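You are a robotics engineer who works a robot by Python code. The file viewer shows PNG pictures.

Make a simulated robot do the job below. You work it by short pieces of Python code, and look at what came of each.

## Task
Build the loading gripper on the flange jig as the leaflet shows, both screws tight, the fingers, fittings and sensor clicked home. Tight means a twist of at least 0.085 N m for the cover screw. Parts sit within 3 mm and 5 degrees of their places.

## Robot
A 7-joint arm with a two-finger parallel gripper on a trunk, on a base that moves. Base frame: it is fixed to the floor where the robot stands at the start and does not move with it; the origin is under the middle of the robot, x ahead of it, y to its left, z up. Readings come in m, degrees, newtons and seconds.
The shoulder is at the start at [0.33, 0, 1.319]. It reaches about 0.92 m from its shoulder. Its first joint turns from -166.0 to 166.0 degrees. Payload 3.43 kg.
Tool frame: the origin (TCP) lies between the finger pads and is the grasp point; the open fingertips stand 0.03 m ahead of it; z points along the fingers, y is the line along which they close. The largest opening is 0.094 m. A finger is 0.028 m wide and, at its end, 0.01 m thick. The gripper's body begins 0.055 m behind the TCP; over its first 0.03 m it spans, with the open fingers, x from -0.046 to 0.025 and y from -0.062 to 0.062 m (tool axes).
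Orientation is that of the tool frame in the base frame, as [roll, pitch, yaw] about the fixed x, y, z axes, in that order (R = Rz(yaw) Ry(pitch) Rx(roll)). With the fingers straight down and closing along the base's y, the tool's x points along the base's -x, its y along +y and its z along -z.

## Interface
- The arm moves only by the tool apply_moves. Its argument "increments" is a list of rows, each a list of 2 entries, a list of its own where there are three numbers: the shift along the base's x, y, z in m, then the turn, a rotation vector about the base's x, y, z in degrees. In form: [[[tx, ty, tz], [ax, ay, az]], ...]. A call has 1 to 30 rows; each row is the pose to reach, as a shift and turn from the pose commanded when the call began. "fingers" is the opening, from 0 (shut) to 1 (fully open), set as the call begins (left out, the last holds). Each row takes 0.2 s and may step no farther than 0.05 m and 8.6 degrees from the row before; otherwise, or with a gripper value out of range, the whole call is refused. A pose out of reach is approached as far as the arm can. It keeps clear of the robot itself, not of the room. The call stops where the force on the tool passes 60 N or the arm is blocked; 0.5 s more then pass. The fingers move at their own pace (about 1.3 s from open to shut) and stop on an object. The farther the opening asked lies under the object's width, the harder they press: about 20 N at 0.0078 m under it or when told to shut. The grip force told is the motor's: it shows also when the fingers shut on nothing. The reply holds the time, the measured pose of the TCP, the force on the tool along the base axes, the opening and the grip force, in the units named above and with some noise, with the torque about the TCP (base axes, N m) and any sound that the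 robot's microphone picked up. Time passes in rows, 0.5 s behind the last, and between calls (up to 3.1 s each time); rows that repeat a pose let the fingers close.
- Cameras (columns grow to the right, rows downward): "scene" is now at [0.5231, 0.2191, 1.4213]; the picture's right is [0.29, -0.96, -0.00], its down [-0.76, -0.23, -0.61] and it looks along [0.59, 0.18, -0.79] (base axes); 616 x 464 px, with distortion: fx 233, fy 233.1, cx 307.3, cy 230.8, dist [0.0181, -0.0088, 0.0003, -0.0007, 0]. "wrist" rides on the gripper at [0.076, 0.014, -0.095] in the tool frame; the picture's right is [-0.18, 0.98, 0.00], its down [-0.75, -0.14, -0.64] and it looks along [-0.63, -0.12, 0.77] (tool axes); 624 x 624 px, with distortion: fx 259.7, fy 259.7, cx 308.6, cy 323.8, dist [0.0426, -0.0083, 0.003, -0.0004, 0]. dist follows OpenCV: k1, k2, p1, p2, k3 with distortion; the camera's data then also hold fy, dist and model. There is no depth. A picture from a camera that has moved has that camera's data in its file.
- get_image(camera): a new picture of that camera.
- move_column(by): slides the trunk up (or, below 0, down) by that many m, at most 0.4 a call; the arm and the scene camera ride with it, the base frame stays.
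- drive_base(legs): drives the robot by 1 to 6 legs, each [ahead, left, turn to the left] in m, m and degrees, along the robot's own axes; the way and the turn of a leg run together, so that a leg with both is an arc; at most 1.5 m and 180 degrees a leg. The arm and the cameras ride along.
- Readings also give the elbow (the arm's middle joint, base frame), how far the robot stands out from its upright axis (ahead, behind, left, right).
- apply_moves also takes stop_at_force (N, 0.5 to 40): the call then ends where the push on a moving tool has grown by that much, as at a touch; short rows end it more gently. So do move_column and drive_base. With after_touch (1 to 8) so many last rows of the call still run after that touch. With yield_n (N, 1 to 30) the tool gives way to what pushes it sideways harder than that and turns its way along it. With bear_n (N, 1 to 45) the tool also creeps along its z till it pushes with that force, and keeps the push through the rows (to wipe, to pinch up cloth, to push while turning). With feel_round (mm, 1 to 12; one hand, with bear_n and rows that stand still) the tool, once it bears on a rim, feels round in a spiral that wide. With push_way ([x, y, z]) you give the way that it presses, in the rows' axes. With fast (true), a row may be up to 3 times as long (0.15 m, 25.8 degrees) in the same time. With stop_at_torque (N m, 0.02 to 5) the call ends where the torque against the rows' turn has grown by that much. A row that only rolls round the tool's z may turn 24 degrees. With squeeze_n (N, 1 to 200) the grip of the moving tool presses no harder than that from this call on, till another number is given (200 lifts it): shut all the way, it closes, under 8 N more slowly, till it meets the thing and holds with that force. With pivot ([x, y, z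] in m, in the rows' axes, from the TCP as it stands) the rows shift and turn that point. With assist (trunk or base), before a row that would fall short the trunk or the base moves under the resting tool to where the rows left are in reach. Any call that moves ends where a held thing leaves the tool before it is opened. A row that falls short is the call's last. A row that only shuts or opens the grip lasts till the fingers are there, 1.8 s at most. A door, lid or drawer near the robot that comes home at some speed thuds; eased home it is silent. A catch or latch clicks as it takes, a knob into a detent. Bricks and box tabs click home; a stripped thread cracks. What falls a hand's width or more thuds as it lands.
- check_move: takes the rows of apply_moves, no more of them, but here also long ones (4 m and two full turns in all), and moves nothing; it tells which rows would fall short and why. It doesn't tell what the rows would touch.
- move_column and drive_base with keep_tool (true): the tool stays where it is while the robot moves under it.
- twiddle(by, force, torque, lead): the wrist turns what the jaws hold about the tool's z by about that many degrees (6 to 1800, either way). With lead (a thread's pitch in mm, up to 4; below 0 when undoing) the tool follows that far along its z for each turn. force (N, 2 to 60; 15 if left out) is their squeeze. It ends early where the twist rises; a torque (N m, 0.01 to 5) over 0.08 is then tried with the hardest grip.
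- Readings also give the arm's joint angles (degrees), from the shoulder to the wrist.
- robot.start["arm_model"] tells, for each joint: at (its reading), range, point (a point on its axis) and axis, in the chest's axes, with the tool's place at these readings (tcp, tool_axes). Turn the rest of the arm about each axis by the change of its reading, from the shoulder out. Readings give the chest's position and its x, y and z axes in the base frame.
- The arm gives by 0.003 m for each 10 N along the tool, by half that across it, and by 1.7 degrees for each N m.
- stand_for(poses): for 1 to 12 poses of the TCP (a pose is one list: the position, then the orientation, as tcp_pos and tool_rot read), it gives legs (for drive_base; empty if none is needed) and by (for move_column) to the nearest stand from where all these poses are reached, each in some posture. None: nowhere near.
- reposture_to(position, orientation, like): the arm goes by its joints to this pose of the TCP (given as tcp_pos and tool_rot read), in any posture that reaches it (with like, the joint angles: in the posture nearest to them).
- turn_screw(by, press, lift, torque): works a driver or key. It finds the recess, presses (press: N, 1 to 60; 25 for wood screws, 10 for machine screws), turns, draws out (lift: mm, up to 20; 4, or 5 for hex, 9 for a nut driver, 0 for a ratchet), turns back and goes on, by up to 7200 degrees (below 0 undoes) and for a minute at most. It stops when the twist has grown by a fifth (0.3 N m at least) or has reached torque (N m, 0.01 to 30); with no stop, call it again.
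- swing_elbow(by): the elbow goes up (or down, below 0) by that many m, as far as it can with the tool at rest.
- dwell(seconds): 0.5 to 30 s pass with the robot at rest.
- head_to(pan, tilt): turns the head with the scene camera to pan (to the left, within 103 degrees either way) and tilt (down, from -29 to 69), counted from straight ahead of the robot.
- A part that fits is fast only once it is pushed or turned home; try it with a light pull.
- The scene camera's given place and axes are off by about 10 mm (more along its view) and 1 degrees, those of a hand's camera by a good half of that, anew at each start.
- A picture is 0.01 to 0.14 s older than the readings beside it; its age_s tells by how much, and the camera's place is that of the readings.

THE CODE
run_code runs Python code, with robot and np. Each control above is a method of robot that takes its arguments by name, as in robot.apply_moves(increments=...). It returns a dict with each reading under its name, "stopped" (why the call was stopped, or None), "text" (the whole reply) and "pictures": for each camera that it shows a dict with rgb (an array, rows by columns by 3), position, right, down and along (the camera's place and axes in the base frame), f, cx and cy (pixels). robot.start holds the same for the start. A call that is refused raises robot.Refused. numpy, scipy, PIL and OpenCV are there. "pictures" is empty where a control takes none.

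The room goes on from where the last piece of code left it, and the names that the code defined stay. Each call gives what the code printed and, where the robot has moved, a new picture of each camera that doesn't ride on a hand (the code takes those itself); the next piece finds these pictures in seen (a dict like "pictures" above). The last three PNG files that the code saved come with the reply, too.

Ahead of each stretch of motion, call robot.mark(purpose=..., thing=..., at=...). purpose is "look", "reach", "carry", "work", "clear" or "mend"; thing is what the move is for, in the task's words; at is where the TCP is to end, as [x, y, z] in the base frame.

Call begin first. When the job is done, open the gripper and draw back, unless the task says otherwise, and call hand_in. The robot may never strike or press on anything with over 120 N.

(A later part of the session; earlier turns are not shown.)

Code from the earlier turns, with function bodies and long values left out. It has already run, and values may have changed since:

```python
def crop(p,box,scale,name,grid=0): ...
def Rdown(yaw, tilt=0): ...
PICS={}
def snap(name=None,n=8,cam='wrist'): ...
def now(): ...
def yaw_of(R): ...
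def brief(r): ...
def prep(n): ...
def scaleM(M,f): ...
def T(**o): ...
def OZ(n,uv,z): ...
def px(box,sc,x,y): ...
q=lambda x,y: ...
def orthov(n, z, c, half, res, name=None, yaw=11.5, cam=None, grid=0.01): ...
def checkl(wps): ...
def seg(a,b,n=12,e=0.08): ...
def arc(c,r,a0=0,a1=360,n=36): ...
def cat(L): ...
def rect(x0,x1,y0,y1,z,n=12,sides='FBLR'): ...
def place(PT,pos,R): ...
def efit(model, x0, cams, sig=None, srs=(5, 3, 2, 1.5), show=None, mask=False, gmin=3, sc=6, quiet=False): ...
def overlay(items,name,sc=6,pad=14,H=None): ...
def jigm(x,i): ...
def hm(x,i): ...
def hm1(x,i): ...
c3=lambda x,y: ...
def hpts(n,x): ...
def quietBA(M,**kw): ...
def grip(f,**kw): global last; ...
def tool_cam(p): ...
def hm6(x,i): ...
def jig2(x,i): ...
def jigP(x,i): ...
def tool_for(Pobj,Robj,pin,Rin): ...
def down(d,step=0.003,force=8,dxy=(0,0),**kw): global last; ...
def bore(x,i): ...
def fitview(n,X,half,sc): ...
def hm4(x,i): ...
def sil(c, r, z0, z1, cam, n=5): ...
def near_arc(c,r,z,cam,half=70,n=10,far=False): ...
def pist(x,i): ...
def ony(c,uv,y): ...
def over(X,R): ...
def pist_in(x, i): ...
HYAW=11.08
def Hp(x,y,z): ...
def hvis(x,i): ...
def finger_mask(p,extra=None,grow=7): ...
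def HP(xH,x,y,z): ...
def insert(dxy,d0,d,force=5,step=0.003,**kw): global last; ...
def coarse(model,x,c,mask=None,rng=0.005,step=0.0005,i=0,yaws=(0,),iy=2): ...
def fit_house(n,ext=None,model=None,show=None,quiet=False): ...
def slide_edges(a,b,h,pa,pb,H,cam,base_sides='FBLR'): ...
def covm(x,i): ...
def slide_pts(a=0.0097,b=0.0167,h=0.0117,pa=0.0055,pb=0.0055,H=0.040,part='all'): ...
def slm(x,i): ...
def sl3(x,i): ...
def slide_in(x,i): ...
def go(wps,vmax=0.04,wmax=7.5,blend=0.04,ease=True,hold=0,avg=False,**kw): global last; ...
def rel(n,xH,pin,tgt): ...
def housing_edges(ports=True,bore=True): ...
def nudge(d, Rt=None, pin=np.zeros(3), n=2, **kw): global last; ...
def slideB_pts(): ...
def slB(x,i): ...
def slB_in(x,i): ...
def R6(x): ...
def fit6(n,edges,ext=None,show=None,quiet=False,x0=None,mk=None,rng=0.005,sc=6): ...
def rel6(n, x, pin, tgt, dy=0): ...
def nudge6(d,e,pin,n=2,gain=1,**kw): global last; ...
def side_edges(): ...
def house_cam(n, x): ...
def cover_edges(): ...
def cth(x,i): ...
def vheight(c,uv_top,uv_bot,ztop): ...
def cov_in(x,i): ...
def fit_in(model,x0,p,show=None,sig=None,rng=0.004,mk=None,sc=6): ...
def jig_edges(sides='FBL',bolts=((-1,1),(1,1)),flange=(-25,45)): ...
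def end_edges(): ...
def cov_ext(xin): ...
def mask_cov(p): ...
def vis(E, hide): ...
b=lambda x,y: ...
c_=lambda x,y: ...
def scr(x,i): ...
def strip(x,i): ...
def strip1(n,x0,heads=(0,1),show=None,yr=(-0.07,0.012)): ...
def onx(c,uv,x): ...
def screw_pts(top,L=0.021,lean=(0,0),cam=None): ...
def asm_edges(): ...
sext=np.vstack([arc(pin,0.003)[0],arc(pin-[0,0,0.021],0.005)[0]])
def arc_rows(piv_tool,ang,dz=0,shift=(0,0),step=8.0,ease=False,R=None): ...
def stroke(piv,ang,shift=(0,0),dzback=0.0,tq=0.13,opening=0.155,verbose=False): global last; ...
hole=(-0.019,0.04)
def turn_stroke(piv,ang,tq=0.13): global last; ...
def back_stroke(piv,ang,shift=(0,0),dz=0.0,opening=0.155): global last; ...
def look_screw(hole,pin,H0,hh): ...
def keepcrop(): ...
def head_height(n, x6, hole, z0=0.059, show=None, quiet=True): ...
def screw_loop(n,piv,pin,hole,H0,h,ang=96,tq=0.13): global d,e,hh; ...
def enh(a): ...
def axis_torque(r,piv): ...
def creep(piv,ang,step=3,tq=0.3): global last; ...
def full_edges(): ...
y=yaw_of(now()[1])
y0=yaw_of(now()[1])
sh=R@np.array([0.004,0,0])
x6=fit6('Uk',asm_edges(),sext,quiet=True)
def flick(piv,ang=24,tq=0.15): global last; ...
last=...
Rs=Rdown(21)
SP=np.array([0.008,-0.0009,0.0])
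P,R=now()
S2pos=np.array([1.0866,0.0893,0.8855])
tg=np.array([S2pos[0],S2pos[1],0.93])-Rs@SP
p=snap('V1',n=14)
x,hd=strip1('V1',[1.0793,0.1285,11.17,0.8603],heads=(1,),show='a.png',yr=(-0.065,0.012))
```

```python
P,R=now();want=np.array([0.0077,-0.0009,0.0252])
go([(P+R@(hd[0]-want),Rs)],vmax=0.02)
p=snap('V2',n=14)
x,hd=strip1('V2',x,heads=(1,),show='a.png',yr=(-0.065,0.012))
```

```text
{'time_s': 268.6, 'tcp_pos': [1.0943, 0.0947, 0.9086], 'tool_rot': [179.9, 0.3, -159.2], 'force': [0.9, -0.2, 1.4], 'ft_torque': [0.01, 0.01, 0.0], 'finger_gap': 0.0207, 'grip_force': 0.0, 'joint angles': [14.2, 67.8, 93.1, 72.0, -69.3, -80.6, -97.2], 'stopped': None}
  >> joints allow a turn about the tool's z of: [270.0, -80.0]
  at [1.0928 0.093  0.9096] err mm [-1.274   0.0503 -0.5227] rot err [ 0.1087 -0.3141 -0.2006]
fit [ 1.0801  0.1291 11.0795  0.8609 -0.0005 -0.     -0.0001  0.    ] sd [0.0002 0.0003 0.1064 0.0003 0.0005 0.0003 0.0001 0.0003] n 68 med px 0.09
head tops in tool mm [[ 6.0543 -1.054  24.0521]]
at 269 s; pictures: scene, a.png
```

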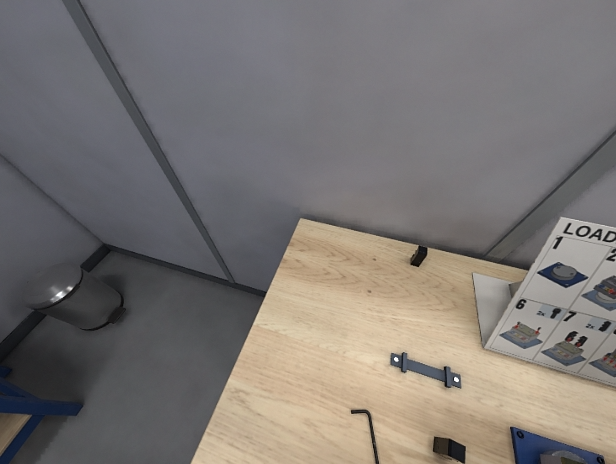

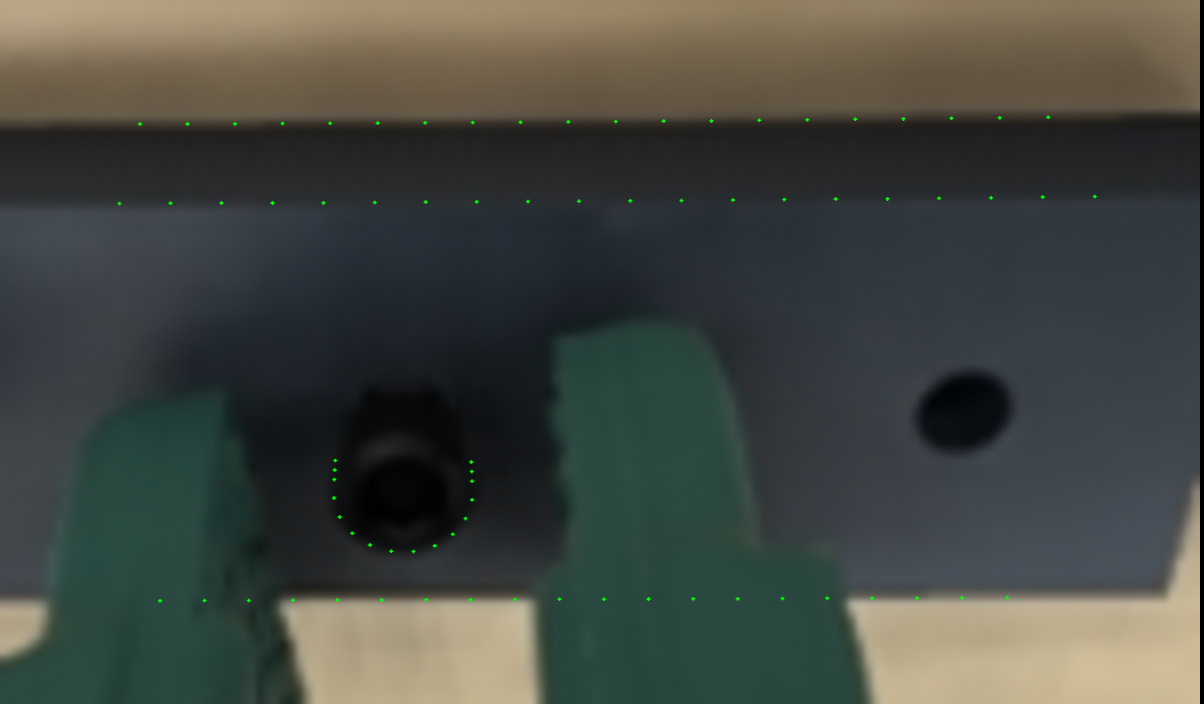

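```python
grip(0.0)
P,R=now();Rj=Rdown(21)
pin=np.array([0.0065,-0.001,0.0452]);hole=(0.019,-0.04)
T1=Hp(*hole,0.048+0.008)-Rj@pin
robot.mark(purpose='carry',thing='second cover screw',at=(T1-[0,0,0.018]).tolist())
go([(P+[0,0,0.028],R),(P+[-0.04,0.07,0.085],R)],vmax=0.028,blend=0.02,avg=True)
p=snap('V3',n=14);tc=tool_cam(p)
overlay([(tc,screw_pts([0.0065,-0.001,0.0245],0.0205,cam=tc['position'])[0])],'a.png',sc=18)
crop(p,(280,245,340,310),15,'b.png',10)
```

```text
{'time_s': 269.5, 'tcp_pos': [1.0946, 0.0947, 0.9087], 'tool_rot': [179.9, 0.3, -159.2], 'force': [-0.2, 0.0, 0.3], 'ft_torque': [0.0, 0.0, 0.01], 'finger_gap': 0.0085, 'grip_force': 19.9, 'joint angles': [14.2, 67.8, 93.1, 71.9, -69.3, -80.6, -97.2], 'stopped': None}
  >> mean force: [0.0, -0.33, 0.13]
  >> joints allow a turn about the tool's z of: [270.0, -80.0]
{'time_s': 271.3, 'tcp_pos': [1.0543, 0.1631, 0.997], 'tool_rot': [-180.0, 0.3, -159.2], 'force': [-0.2, 0.0, 0.5], 'ft_torque': [-0.01, -0.04, 0.0], 'finger_gap': 0.0085, 'grip_force': 19.9, 'joint angles': [1.2, 73.5, 92.7, 96.6, -73.0, -89.4, -106.9], 'stopped': None}
  >> joints allow a turn about the tool's z of: [280.0, -80.0]
  at [1.0547 0.163  0.9972] err mm [1.6821 0.0564 2.4124] rot err [0.0221 0.0696 0.0152]
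at 271 s; pictures: scene, a.png, b.png
```

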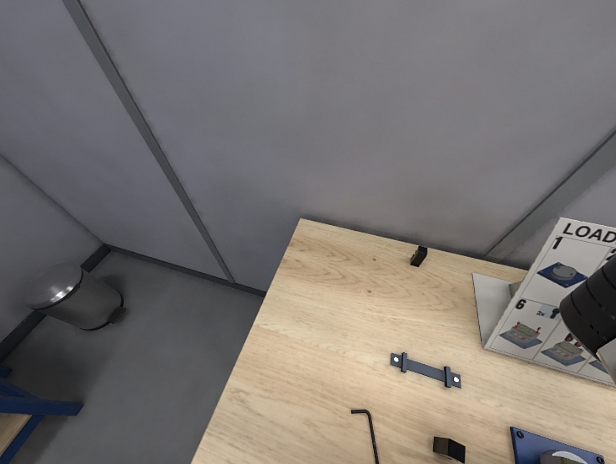

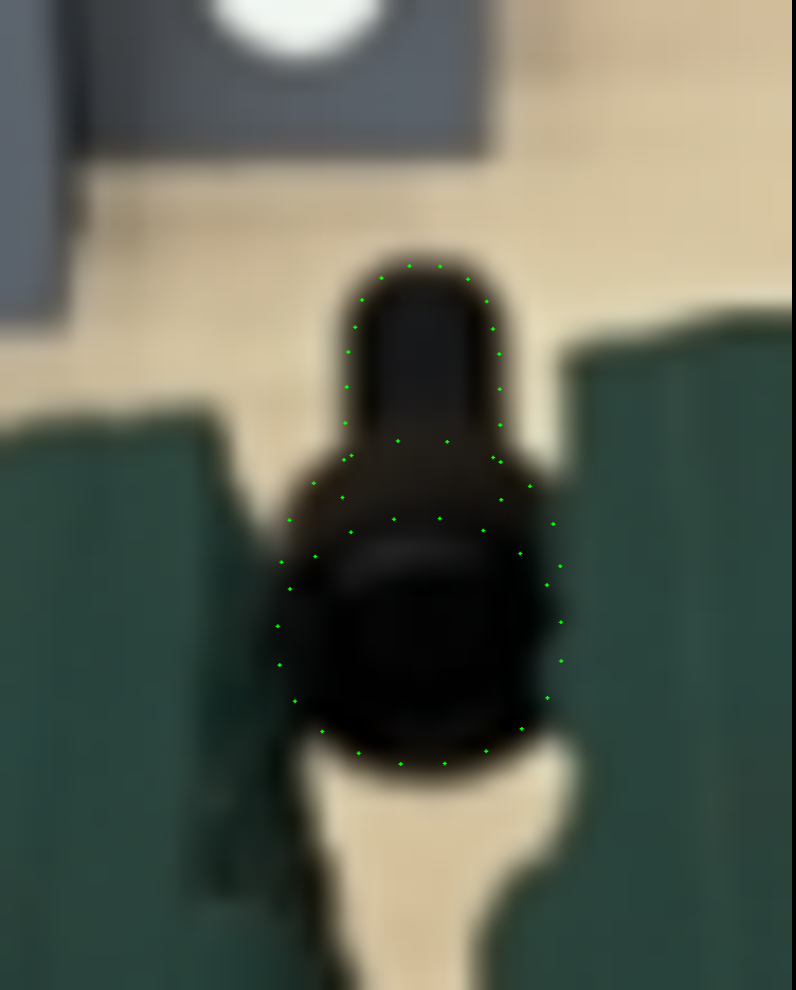

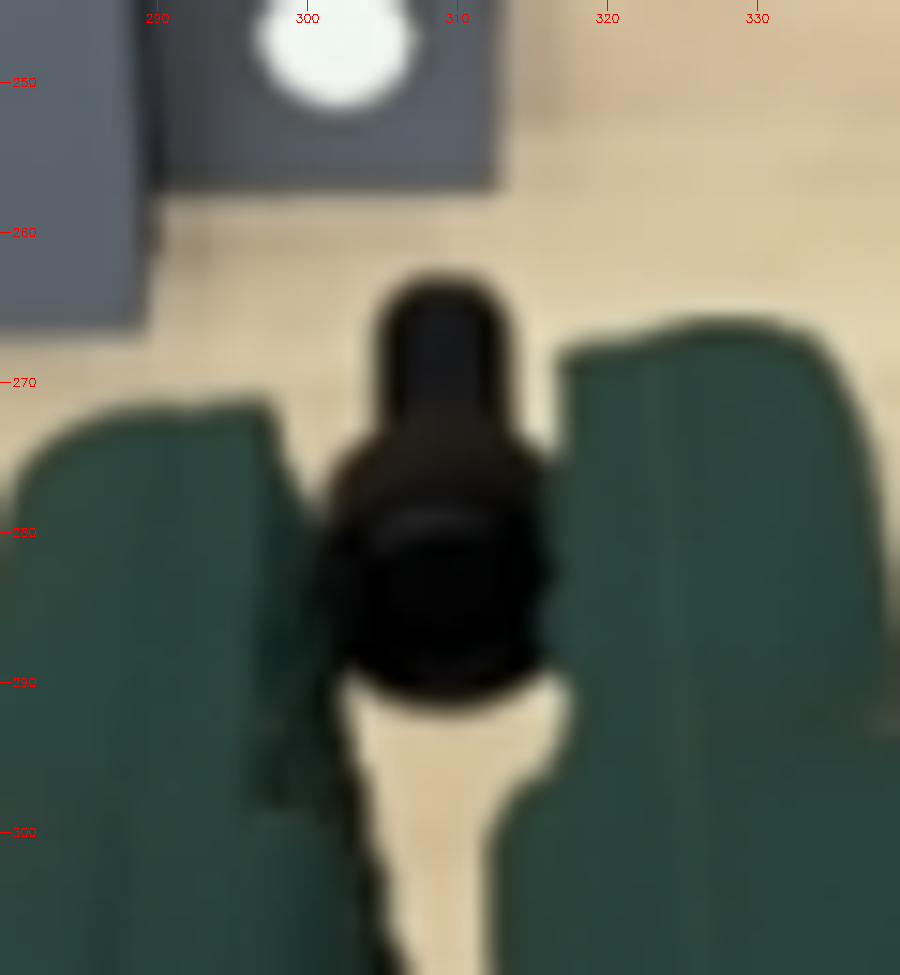

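```python
import inspect
sext=np.vstack([arc(pin,0.003)[0],arc(pin-[0,0,0.021],0.005)[0]])
robot.mark(purpose='carry',thing='second cover screw',at=(T1-[0,0,0.017]).tolist())
P,R=now();print(P)
mid=T1+[0.004,-0.012,0.012]
go([(mid,Rj),(T1,Rj)],vmax=0.03,avg=True)
p=snap('V2',n=8);x6=fit6('V2',asm_edges(),sext,show='a.png');d,e=rel6('V2',x6,pin,(*hole,0.048),21-HYAW)
```

```text
[1.0547 0.163  0.9972]
{'time_s': 272.9, 'tcp_pos': [1.0105, 0.2804, 0.9911], 'tool_rot': [179.8, -0.2, -158.6], 'force': [0.1, -0.2, -0.7], 'ft_torque': [-0.01, 0.03, 0.02], 'finger_gap': 0.0085, 'grip_force': 20.6, 'joint angles': [-18.6, 72.9, 99.4, 116.6, -70.8, -89.8, -108.7], 'stopped': None}
  >> joints allow a turn about the tool's z of: [280.0, -70.0]
  at [1.0102 0.2811 0.9919] err mm [-3.001  -1.594   0.6898] rot err [0.1158 0.3282 0.3268]
fit [ 0.982   0.3158 10.8899  0.8899  0.6549  0.1671] sd [0.0001 0.0002 0.0695 0.0002 0.2607 0.17  ] n 127 med px 0.13
part - place (housing axes) mm [-4.2946 -0.7815  9.2979]  turn error deg [-0.5398  0.1621  0.5152]
at 273 s; pictures: scene, a.png
```

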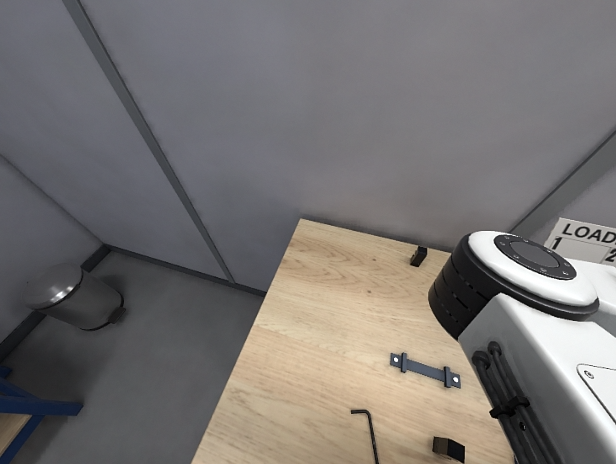

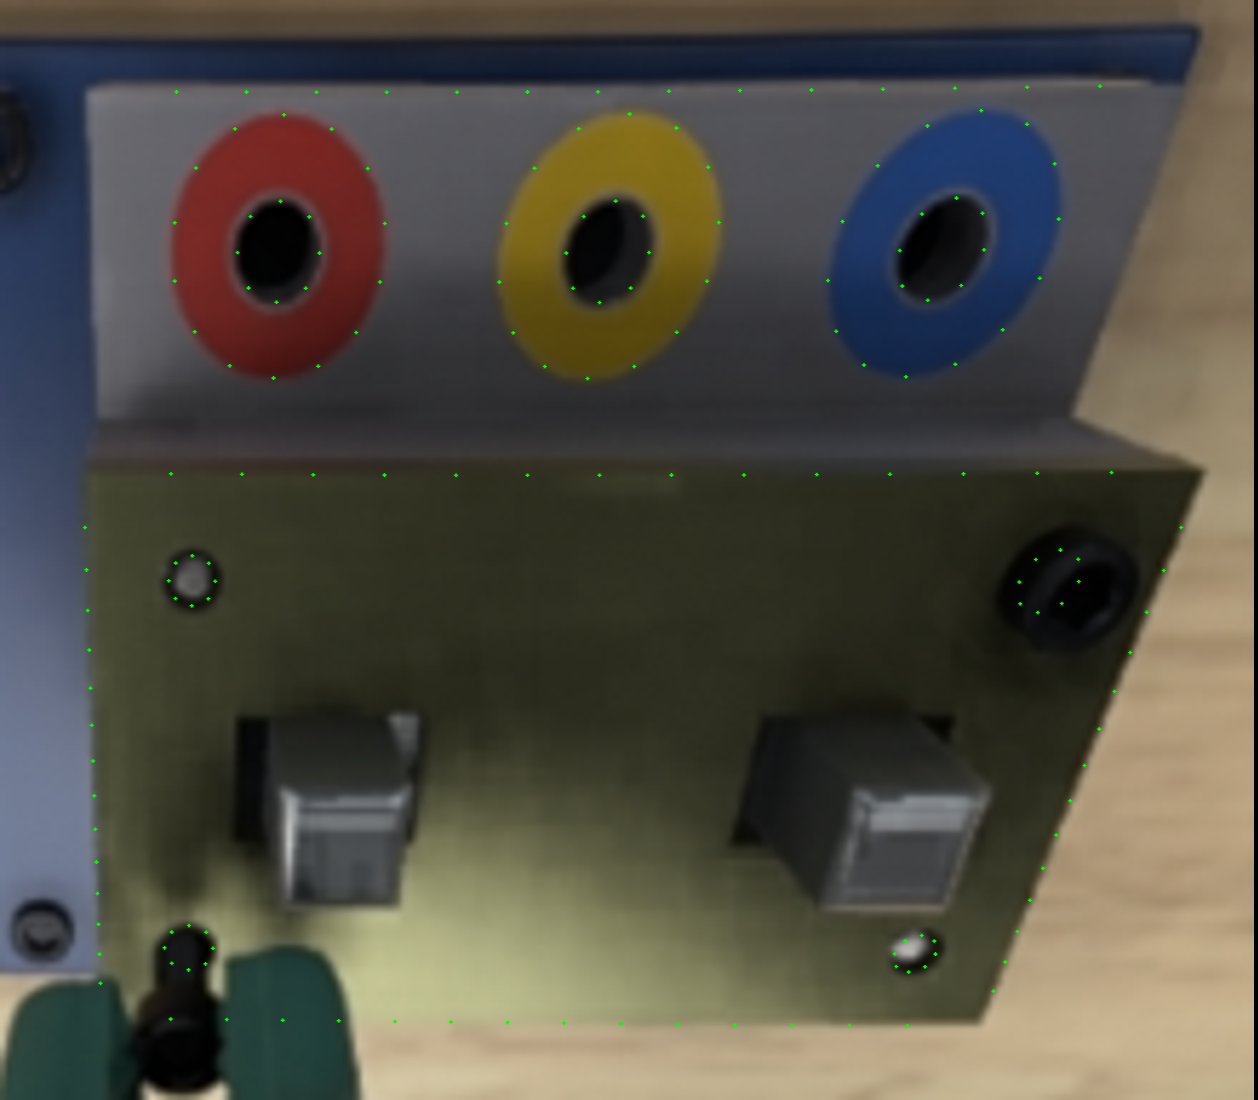

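```python
nudge6(-d*[.8,.8,1]+[0,0,.003],e*[.5,.6,1],pin)
p=snap('V3',n=8);x6=fit6('V3',asm_edges(),sext,show='a.png');d,e=rel6('V3',x6,pin,(*hole,0.048),21-HYAW)
```

```text
{'time_s': 273.6, 'tcp_pos': [1.0145, 0.2839, 0.9836], 'tool_rot': [179.6, 0.2, -159.2], 'force': [-0.4, -1.4, -0.2], 'ft_torque': [-0.02, 0.01, -0.02], 'finger_gap': 0.0085, 'grip_force': 20.7, 'joint angles': [-18.8, 72.6, 100.1, 115.9, -69.9, -89.3, -107.5], 'stopped': None}
  >> joints allow a turn about the tool's z of: [280.0, -80.0]
fit [ 0.982   0.3159 10.8245  0.8902  0.1406  0.129 ] sd [0.0001 0.0001 0.0531 0.0001 0.1885 0.1354] n 149 med px 0.2
part - place (housing axes) mm [0.097  0.4324 1.4113]  turn error deg [ 0.2464 -0.2321 -0.0131]
at 274 s; pictures: scene, a.png
```

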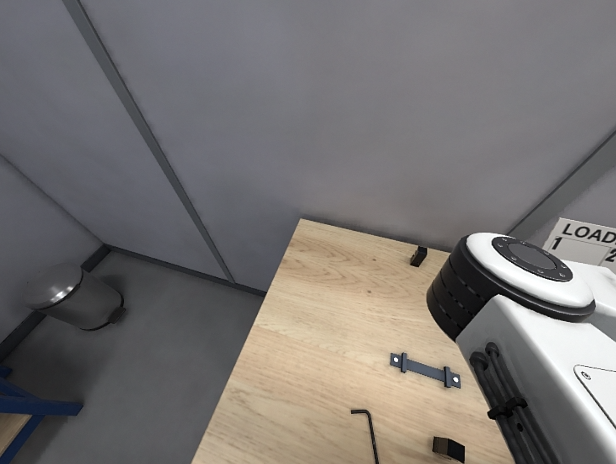

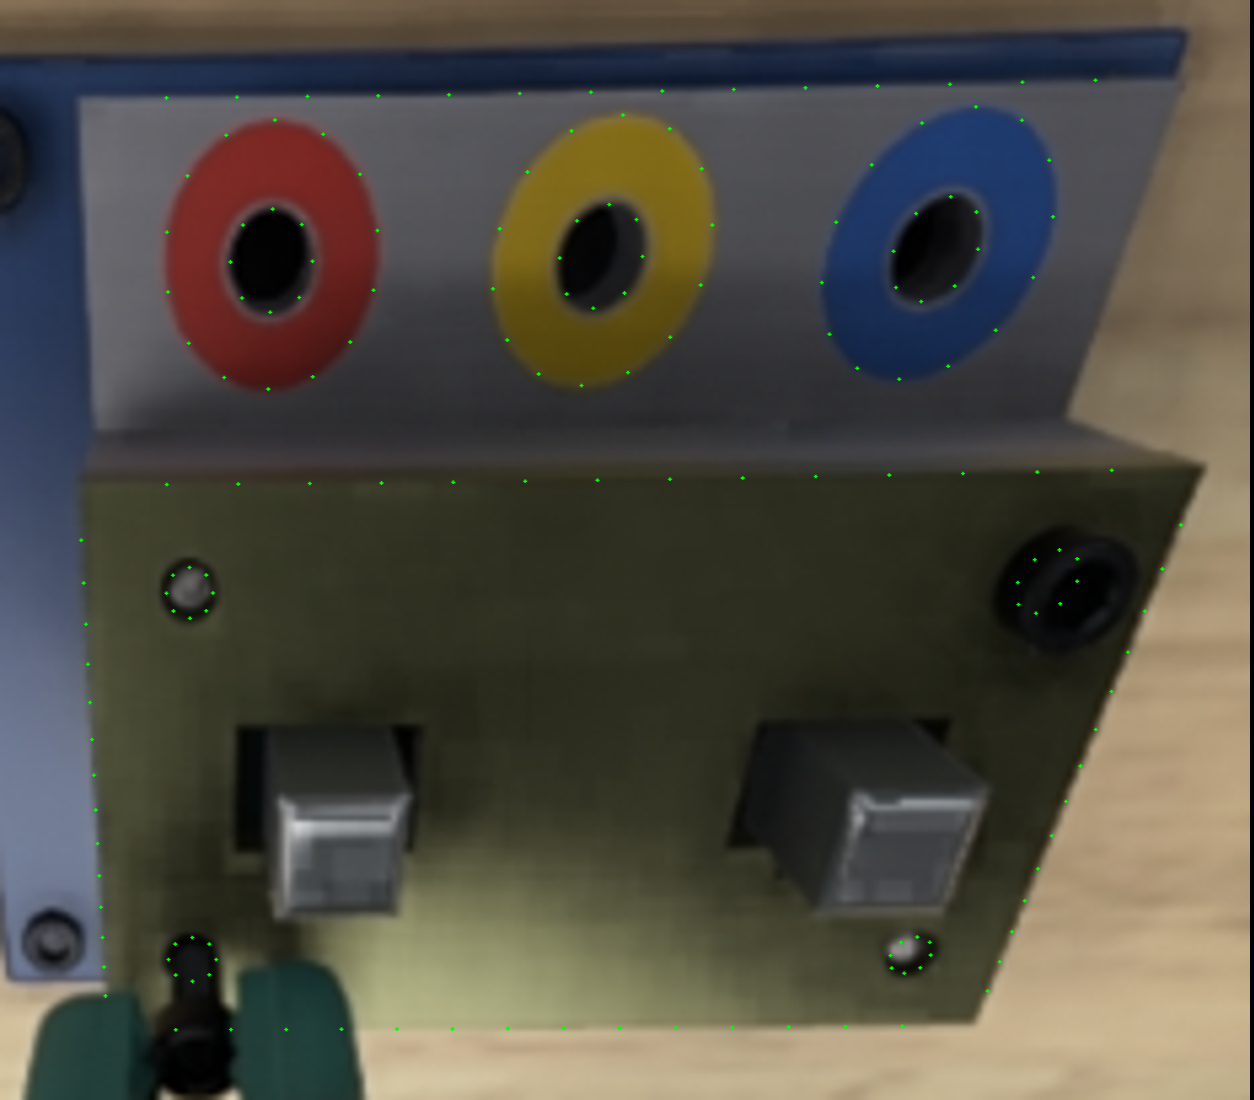

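```python
insert(-d[:2]*0.6,0.0012,0.014,force=3,step=0.002)
p=snap('V4',n=8);x6=fit6('V4',asm_edges(),sext,show='a.png');d,e=rel6('V4',x6,pin,(*hole,0.048),21-HYAW)
```

```text
{'time_s': 275.8, 'tcp_pos': [1.0143, 0.2833, 0.9734], 'tool_rot': [179.6, 0.2, -159.2], 'force': [-0.3, -0.6, 1.3], 'ft_torque': [0.01, 0.02, -0.03], 'finger_gap': 0.0085, 'grip_force': 20.1, 'joint angles': [-18.9, 71.6, 101.2, 115.1, -68.5, -88.6, -106.9], 'stopped': "stopped in row 8: the force on the tool changed by as much as was asked; the commanded pose now lies on the row's line, as far along as the tool got"}
  >> joints allow a turn about the tool's z of: [280.0, -80.0]
  >> stopped in row 8: the force on the tool changed by as much as was asked; the commanded pose now lies on the row's line, as far along as the tool got
  moved mm [ -0.1743   0.8354 -12.2039] at [1.0137 0.2843 0.9725]
fit [ 0.9814  0.3171 11.4406  0.8898  0.1028  0.4293] sd [0.0001 0.0001 0.0509 0.0001 0.163  0.1308] n 145 med px 0.22
part - place (housing axes) mm [ -0.2059  -0.1612 -10.2351]  turn error deg [ 0.3429 -0.4435 -0.5263]
at 276 s; pictures: scene, a.png
```

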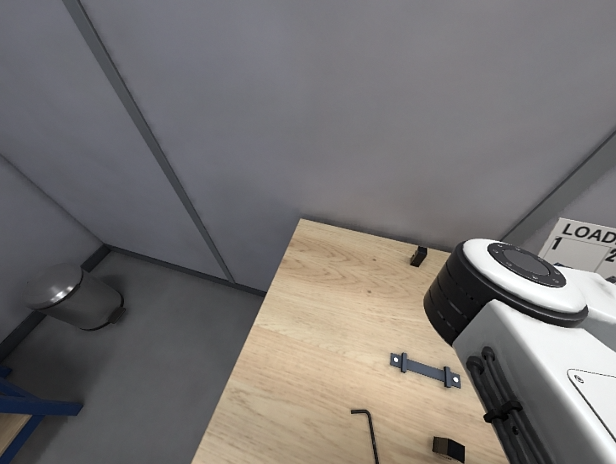

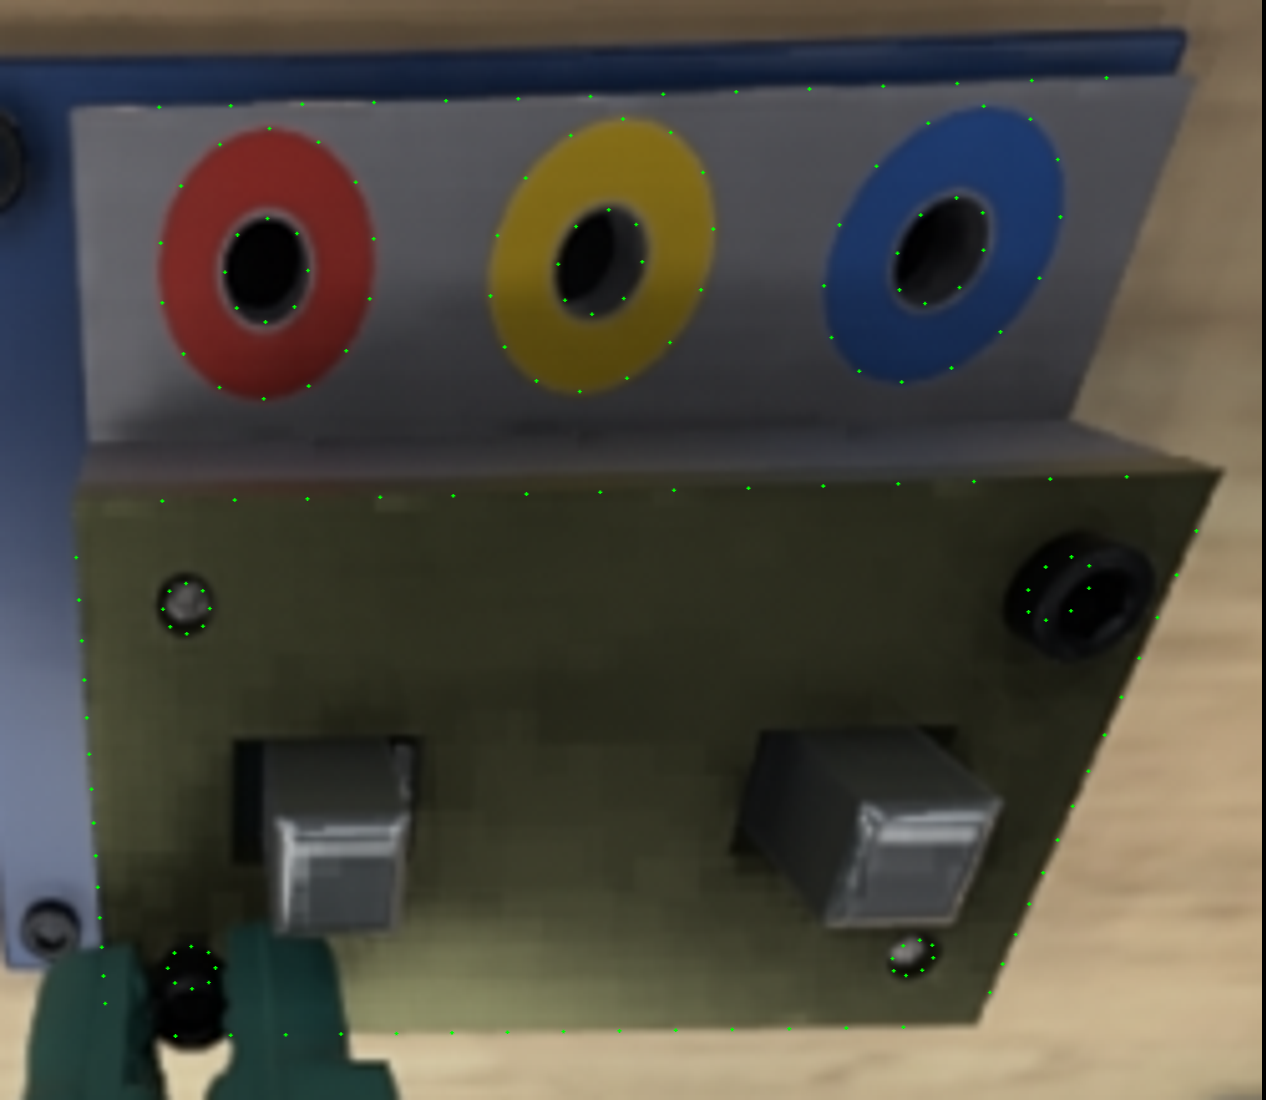

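```python
robot.mark(purpose='work',thing='second cover screw',at=[1.0137,0.2843,0.970])
PIV=np.array([0.0065,0.0]);H0=21
last=robot.apply_moves(increments=arc_rows(PIV,-88,dz=-0.0009,step=11.1),stop_at_torque=0.15);brief(last)
p=snap('V5',n=8);crop(p,(200,200,420,420),4,'a.png')
```

```text
{'time_s': 277.7, 'tcp_pos': [1.012, 0.2737, 0.972], 'tool_rot': [179.8, 0.0, 112.8], 'force': [-1.9, 1.8, 4.2], 'ft_torque': [0.07, 0.05, -0.03], 'finger_gap': 0.0085, 'grip_force': 20.3, 'joint angles': [-14.0, 81.4, 108.5, 114.4, -74.0, -77.2, -24.1], 'stopped': None}
  >> joints allow a turn about the tool's z of: [200.0, -170.0]
at 278 s; pictures: scene, a.png
```

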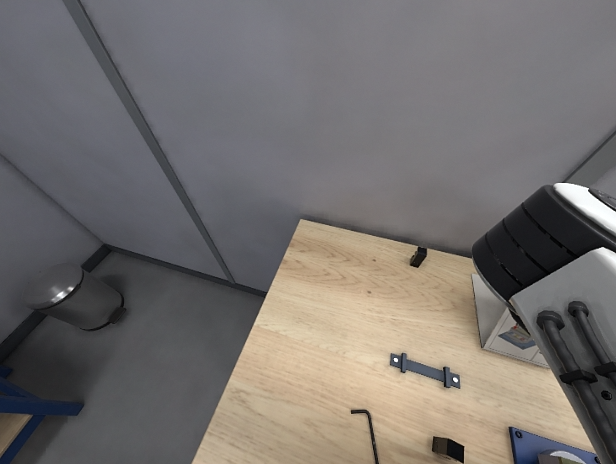

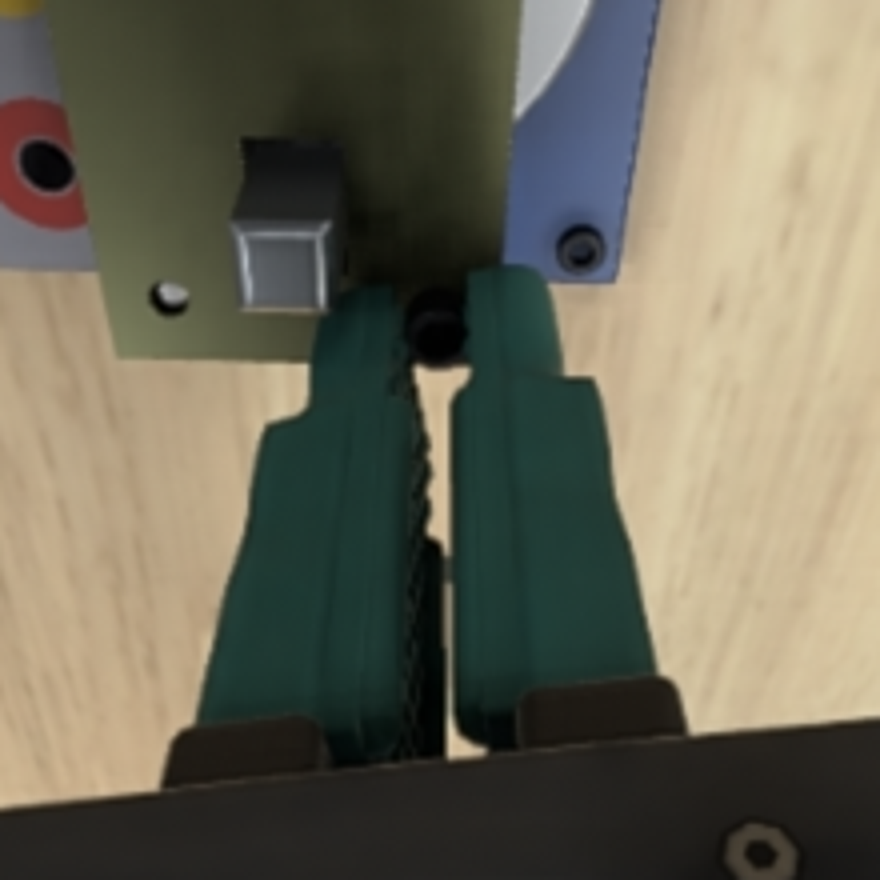

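```python
sh=0.0015*np.array([np.cos(np.radians(21)),np.sin(np.radians(21))])
back_stroke(PIV,88,shift=sh,dz=0.0012);brief(last)
PIV=np.array([0.008,0.0]);pin=np.array([0.008,-0.001,0.0452]);sext=np.vstack([arc(pin-[0,0,0.012],0.003)[0],arc(pin-[0,0,0.021],0.005)[0]])
hh,d,e=look_screw(hole,pin,H0,0.048+0.0102);crop(PICS['Uk'],(200,200,420,420),4,'a.png')
```

```text
{'time_s': 280.6, 'tcp_pos': [1.0167, 0.2833, 0.9721], 'tool_rot': [179.5, 0.1, -159.5], 'force': [-0.9, 0.9, -0.1], 'ft_torque': [-0.03, -0.01, -0.01], 'finger_gap': 0.0145, 'grip_force': 0.0, 'joint angles': [-19.3, 70.8, 101.0, 114.7, -68.2, -88.8, -106.0], 'stopped': None}
  >> joints allow a turn about the tool's z of: [280.0, -80.0]
  t 281 head top 10.90  tips 4.67  off [-0.33 -0.49] yaw -0.7 F [-0.9, 0.9, -0.1]
at 281 s; pictures: scene, a.png
```

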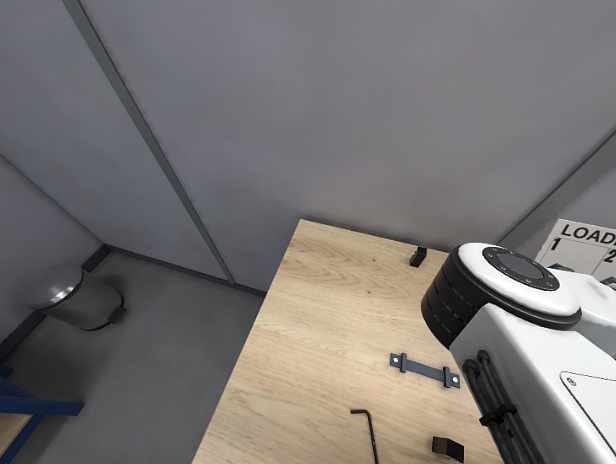

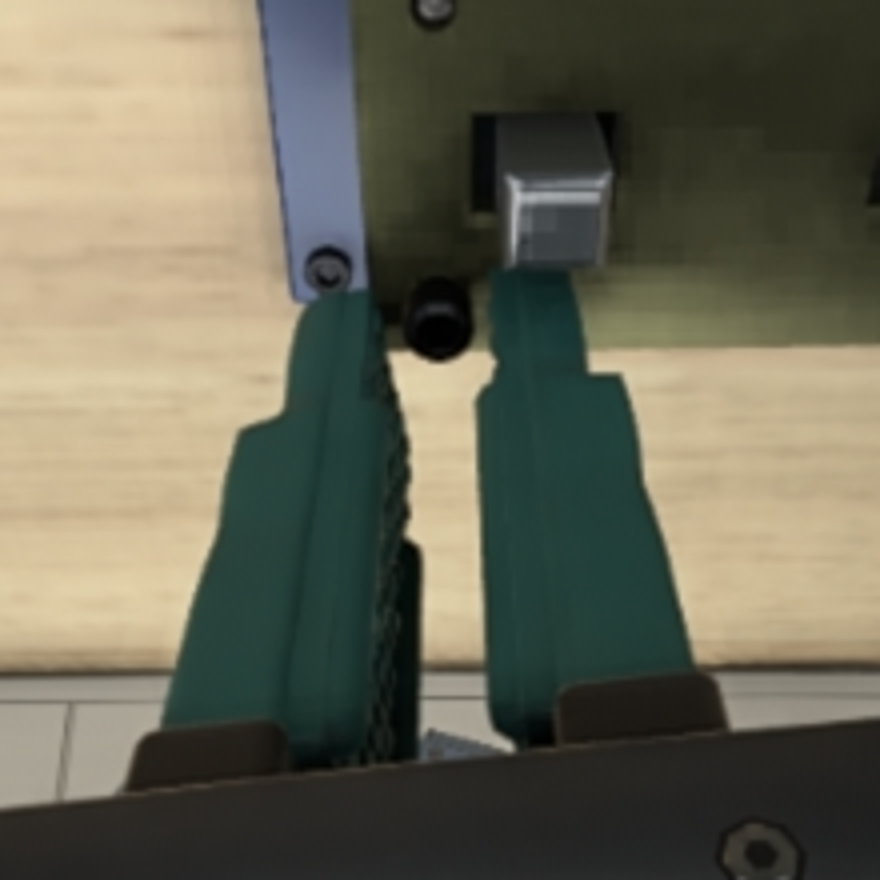

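```python
CR_=[]
h,turned=screw_loop(6,PIV,pin,hole,H0,0.0102,tq=0.12);print(h,turned)
crop(PICS['Uk'],(200,200,420,420),4,'a.png')
```

```text
turn 96 F [-0.4, -2.7, 1.4] T [-0.07, -0.01, 0.0] gap 0.0087 []
  t 286 head top 10.29  tips 5.04  off [-0.12  0.12] yaw -0.2 F [-1.5, -0.2, -0.5]
 turn 97 F [-2.0, -1.2, 0.0] T [-0.01, 0.06, 0.02] gap 0.0086 []
  t 291 head top 10.63  tips 6.05  off [ 0.42 -0.22] yaw -0.5 F [-0.3, 0.3, 0.3]
 turn 96 F [-1.5, -1.4, 0.2] T [-0.09, 0.08, 0.02] gap 0.0089 []
  t 297 head top 10.18  tips 6.44  off [ 0.16 -0.99] yaw -0.1 F [0.1, 0.3, -0.5]
 turn 97 F [0.0, -1.2, 2.9] T [-0.03, 0.06, 0.0] gap 0.0079 []
  t 302 head top 10.24  tips 5.96  off [0.81 1.02] yaw -0.4 F [0.3, -0.7, -0.4]
 turn 96 F [-1.2, -4.6, 1.1] T [-0.14, 0.02, -0.01] gap 0.0091 []
  t 308 head top 9.65  tips 5.14  off [ 0.9  -0.57] yaw -0.6 F [0.4, 0.5, -0.1]
 turn 96 F [-0.6, -3.5, 0.5] T [-0.04, -0.01, 0.03] gap 0.0091 []
  t 313 head top 8.96  tips 4.23  off [-0.24 -0.66] yaw -0.4 F [0.4, -0.5, 0.4]
0.009276107430064975 None
at 313 s; pictures: scene, a.png
```

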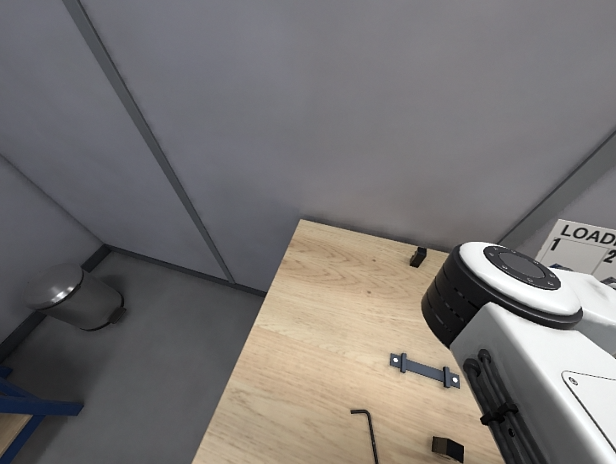

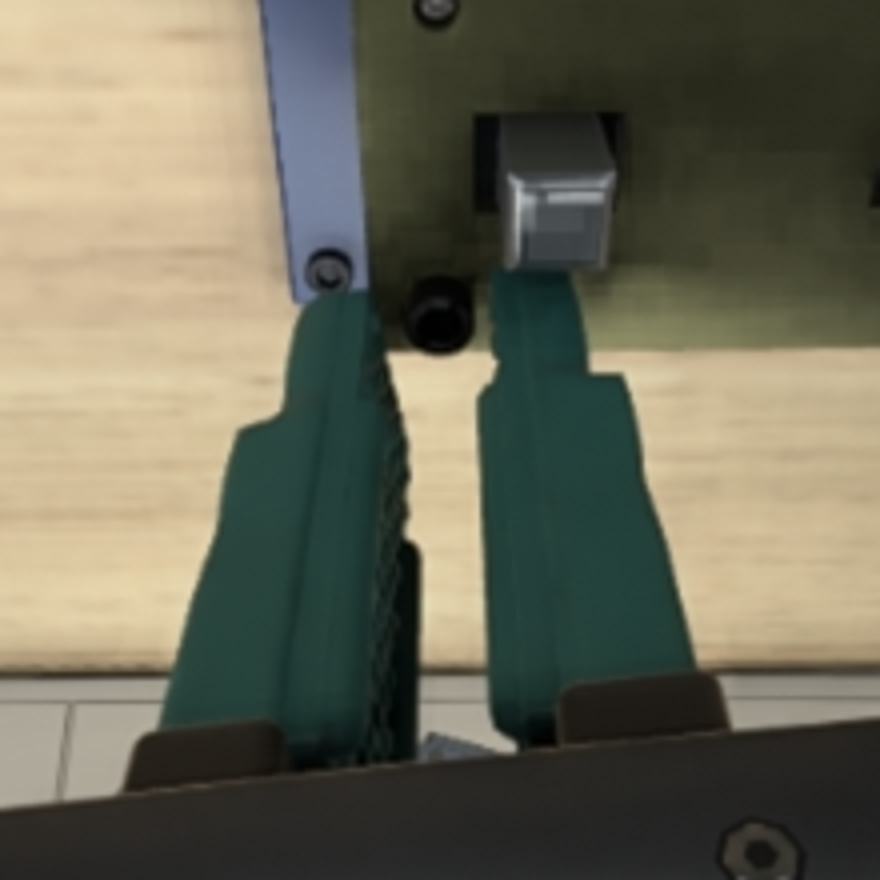

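```python
h,turned=screw_loop(8,PIV,pin,hole,H0,0.0090,tq=0.12);print(h,turned)
crop(PICS['Uk'],(200,200,420,420),4,'a.png')
```

```text
turn 96 F [-1.8, -1.9, 0.3] T [-0.05, 0.05, 0.03] gap 0.0088 []
  t 318 head top 9.19  tips 5.44  off [ 0.32 -0.57] yaw -0.4 F [-0.1, 0.5, 0.5]
 turn 96 F [-2.2, -1.0, 4.3] T [0.06, 0.11, 0.03] gap 0.0087 []
  t 324 head top 8.55  tips 3.11  off [ 0.14 -0.3 ] yaw -0.4 F [-0.2, 0.5, 0.4]
 turn 96 F [1.7, -2.1, 0.6] T [-0.09, -0.02, 0.0] gap 0.0083 []
  t 329 head top 8.52  tips 4.00  off [-0.24 -0.58] yaw 0.0 F [-0.7, 0.4, 0.1]
 turn 97 F [0.3, -1.3, 1.5] T [-0.01, -0.02, 0.01] gap 0.0087 []
  t 334 head top 8.12  tips 3.79  off [ 0.79 -0.79] yaw 0.0 F [0.2, -0.1, -0.2]
 turn 96 F [-2.2, -2.1, 3.0] T [-0.04, 0.05, 0.01] gap 0.008 []
  t 340 head top 8.09  tips 3.03  off [ 0.14 -1.17] yaw -0.3 F [-0.9, -0.1, -0.8]
 turn 96 F [1.1, -3.1, -0.2] T [-0.07, -0.08, 0.07] gap 0.0091 []
  t 346 head top 7.70  tips 3.47  off [-0.16  0.57] yaw -0.2 F [-0.5, 0.2, 0.3]
 turn 96 F [1.9, -6.0, -0.2] T [-0.17, 0.01, 0.01] gap 0.0079 []
  t 351 head top 7.56  tips 2.80  off [-0.38 -0.08] yaw -0.5 F [0.7, 0.5, 0.3]
 turn 96 F [0.3, -4.3, -0.4] T [-0.1, 0.05, 0.05] gap 0.0092 []
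  t 357 head top 7.75  tips 4.47  off [ 0.2  -0.26] yaw -0.7 F [0.2, 0.4, 0.5]
0.007428908682939894 None
at 357 s; pictures: scene, a.png
```

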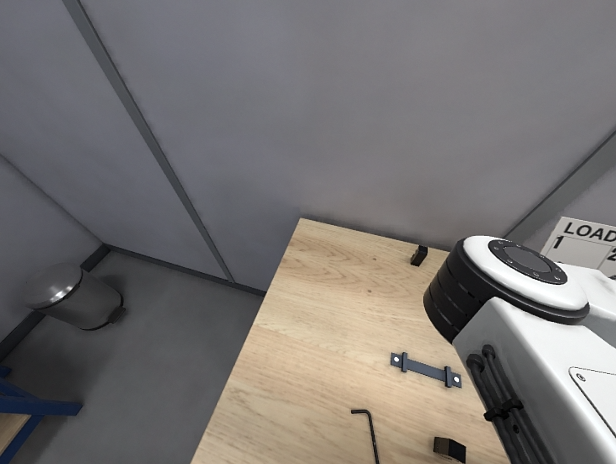

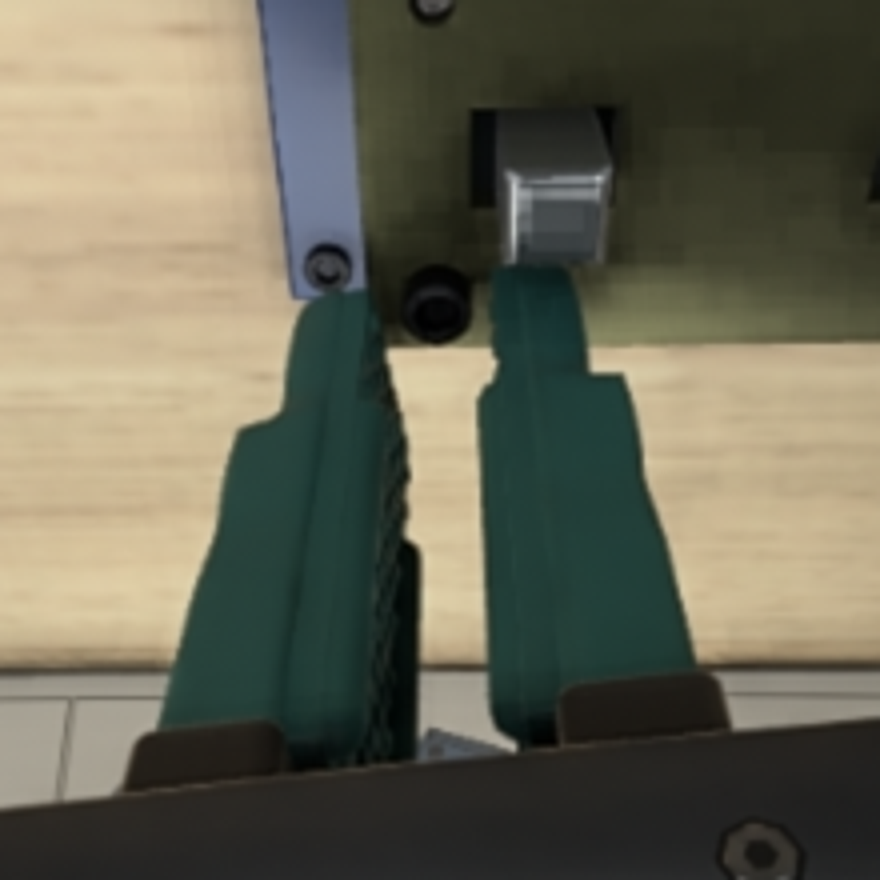

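```python
def screw_loop2(n,piv,pin,hole,H0,h,ang=96,tq=0.12):
    global hh,d,e
    acc=np.zeros(2)
    for k in range(n):
        turned=turn_stroke(piv,ang,tq);h-=0.0008*turned/360
        R=now()[1];r=R@np.array([piv[0],piv[1],0]);ta=last['ft_torque'][2]-np.cross(r,last['force'])[2];print('   twist about the screw %.3f'%ta)
        if last['stopped'] or ta>0.065: return h,turned
        tips=d[2]-0.0008*ang/360;want=max(h-0.005,0.0018)
        acc=0.5*acc+0.5*d[:2];sh=-acc*0.6 if np.linalg.norm(acc)>0.0005 else np.zeros(2)
        if sh.any(): acc=acc*0.4
        back_stroke(piv,ang,shift=sh,dz=float(np.clip((want-tips)*0.35,-0.0006,0.0008)))
        if last['stopped']: return h,None
        hh,d,e=look_screw(hole,pin,H0,0.048+h);keepcrop()
        if np.linalg.norm(d[:2])>0.0022 or abs(e[2])>2.5: print('off mark');return h,None
    return h,None
h,turned=screw_loop2(5,PIV,pin,hole,H0,0.0072,tq=0.12);print(h,turned)
crop(snap('V6',n=8),(200,200,420,420),4,'a.png')
```

```text
 turn 93 F [0.2, 0.2, 1.8] T [0.01, 0.04, -0.01] gap 0.0078 ['stopped in row 9: the torque grew by the amount asked; the commanded pose is now the measured one']
   twist about the screw -0.008
0.006994197096266837 92.61130667992313
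at 360 s; pictures: scene, a.png
```

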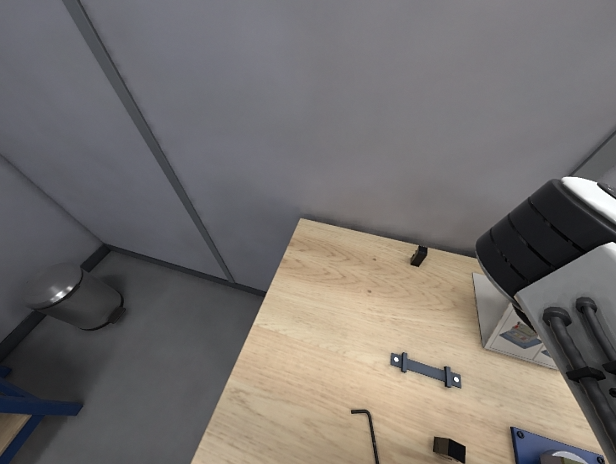

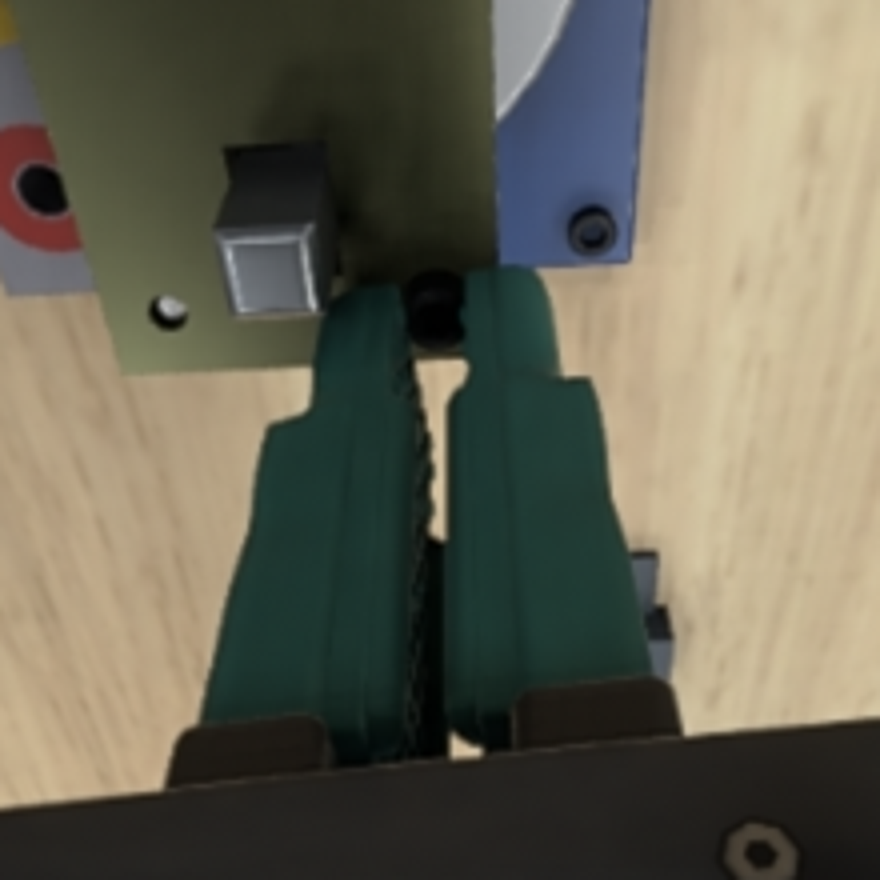

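```python
back_stroke(PIV,H0-yaw_of(now()[1]),dz=-0.0004)
hh,d,e=look_screw(hole,pin,H0,0.048+h);keepcrop()
h,turned=screw_loop2(4,PIV,pin,hole,H0,h,tq=0.12);print(h,turned)
crop(snap('V6',n=8),(200,200,420,420),4,'a.png')
```

```text
t 362 head top 7.89  tips 3.52  off [-0.56 -0.22] yaw 0.1 F [-0.4, 0.5, -0.3]
 turn 38 F [0.1, -0.8, 1.6] T [0.0, 0.04, 0.01] gap 0.008 ['stopped in row 6: the torque grew by the amount asked; the commanded pose is now the measured one']
   twist about the screw 0.004
0.006909096320624325 38.29534903913057
at 365 s; pictures: scene, a.png
```

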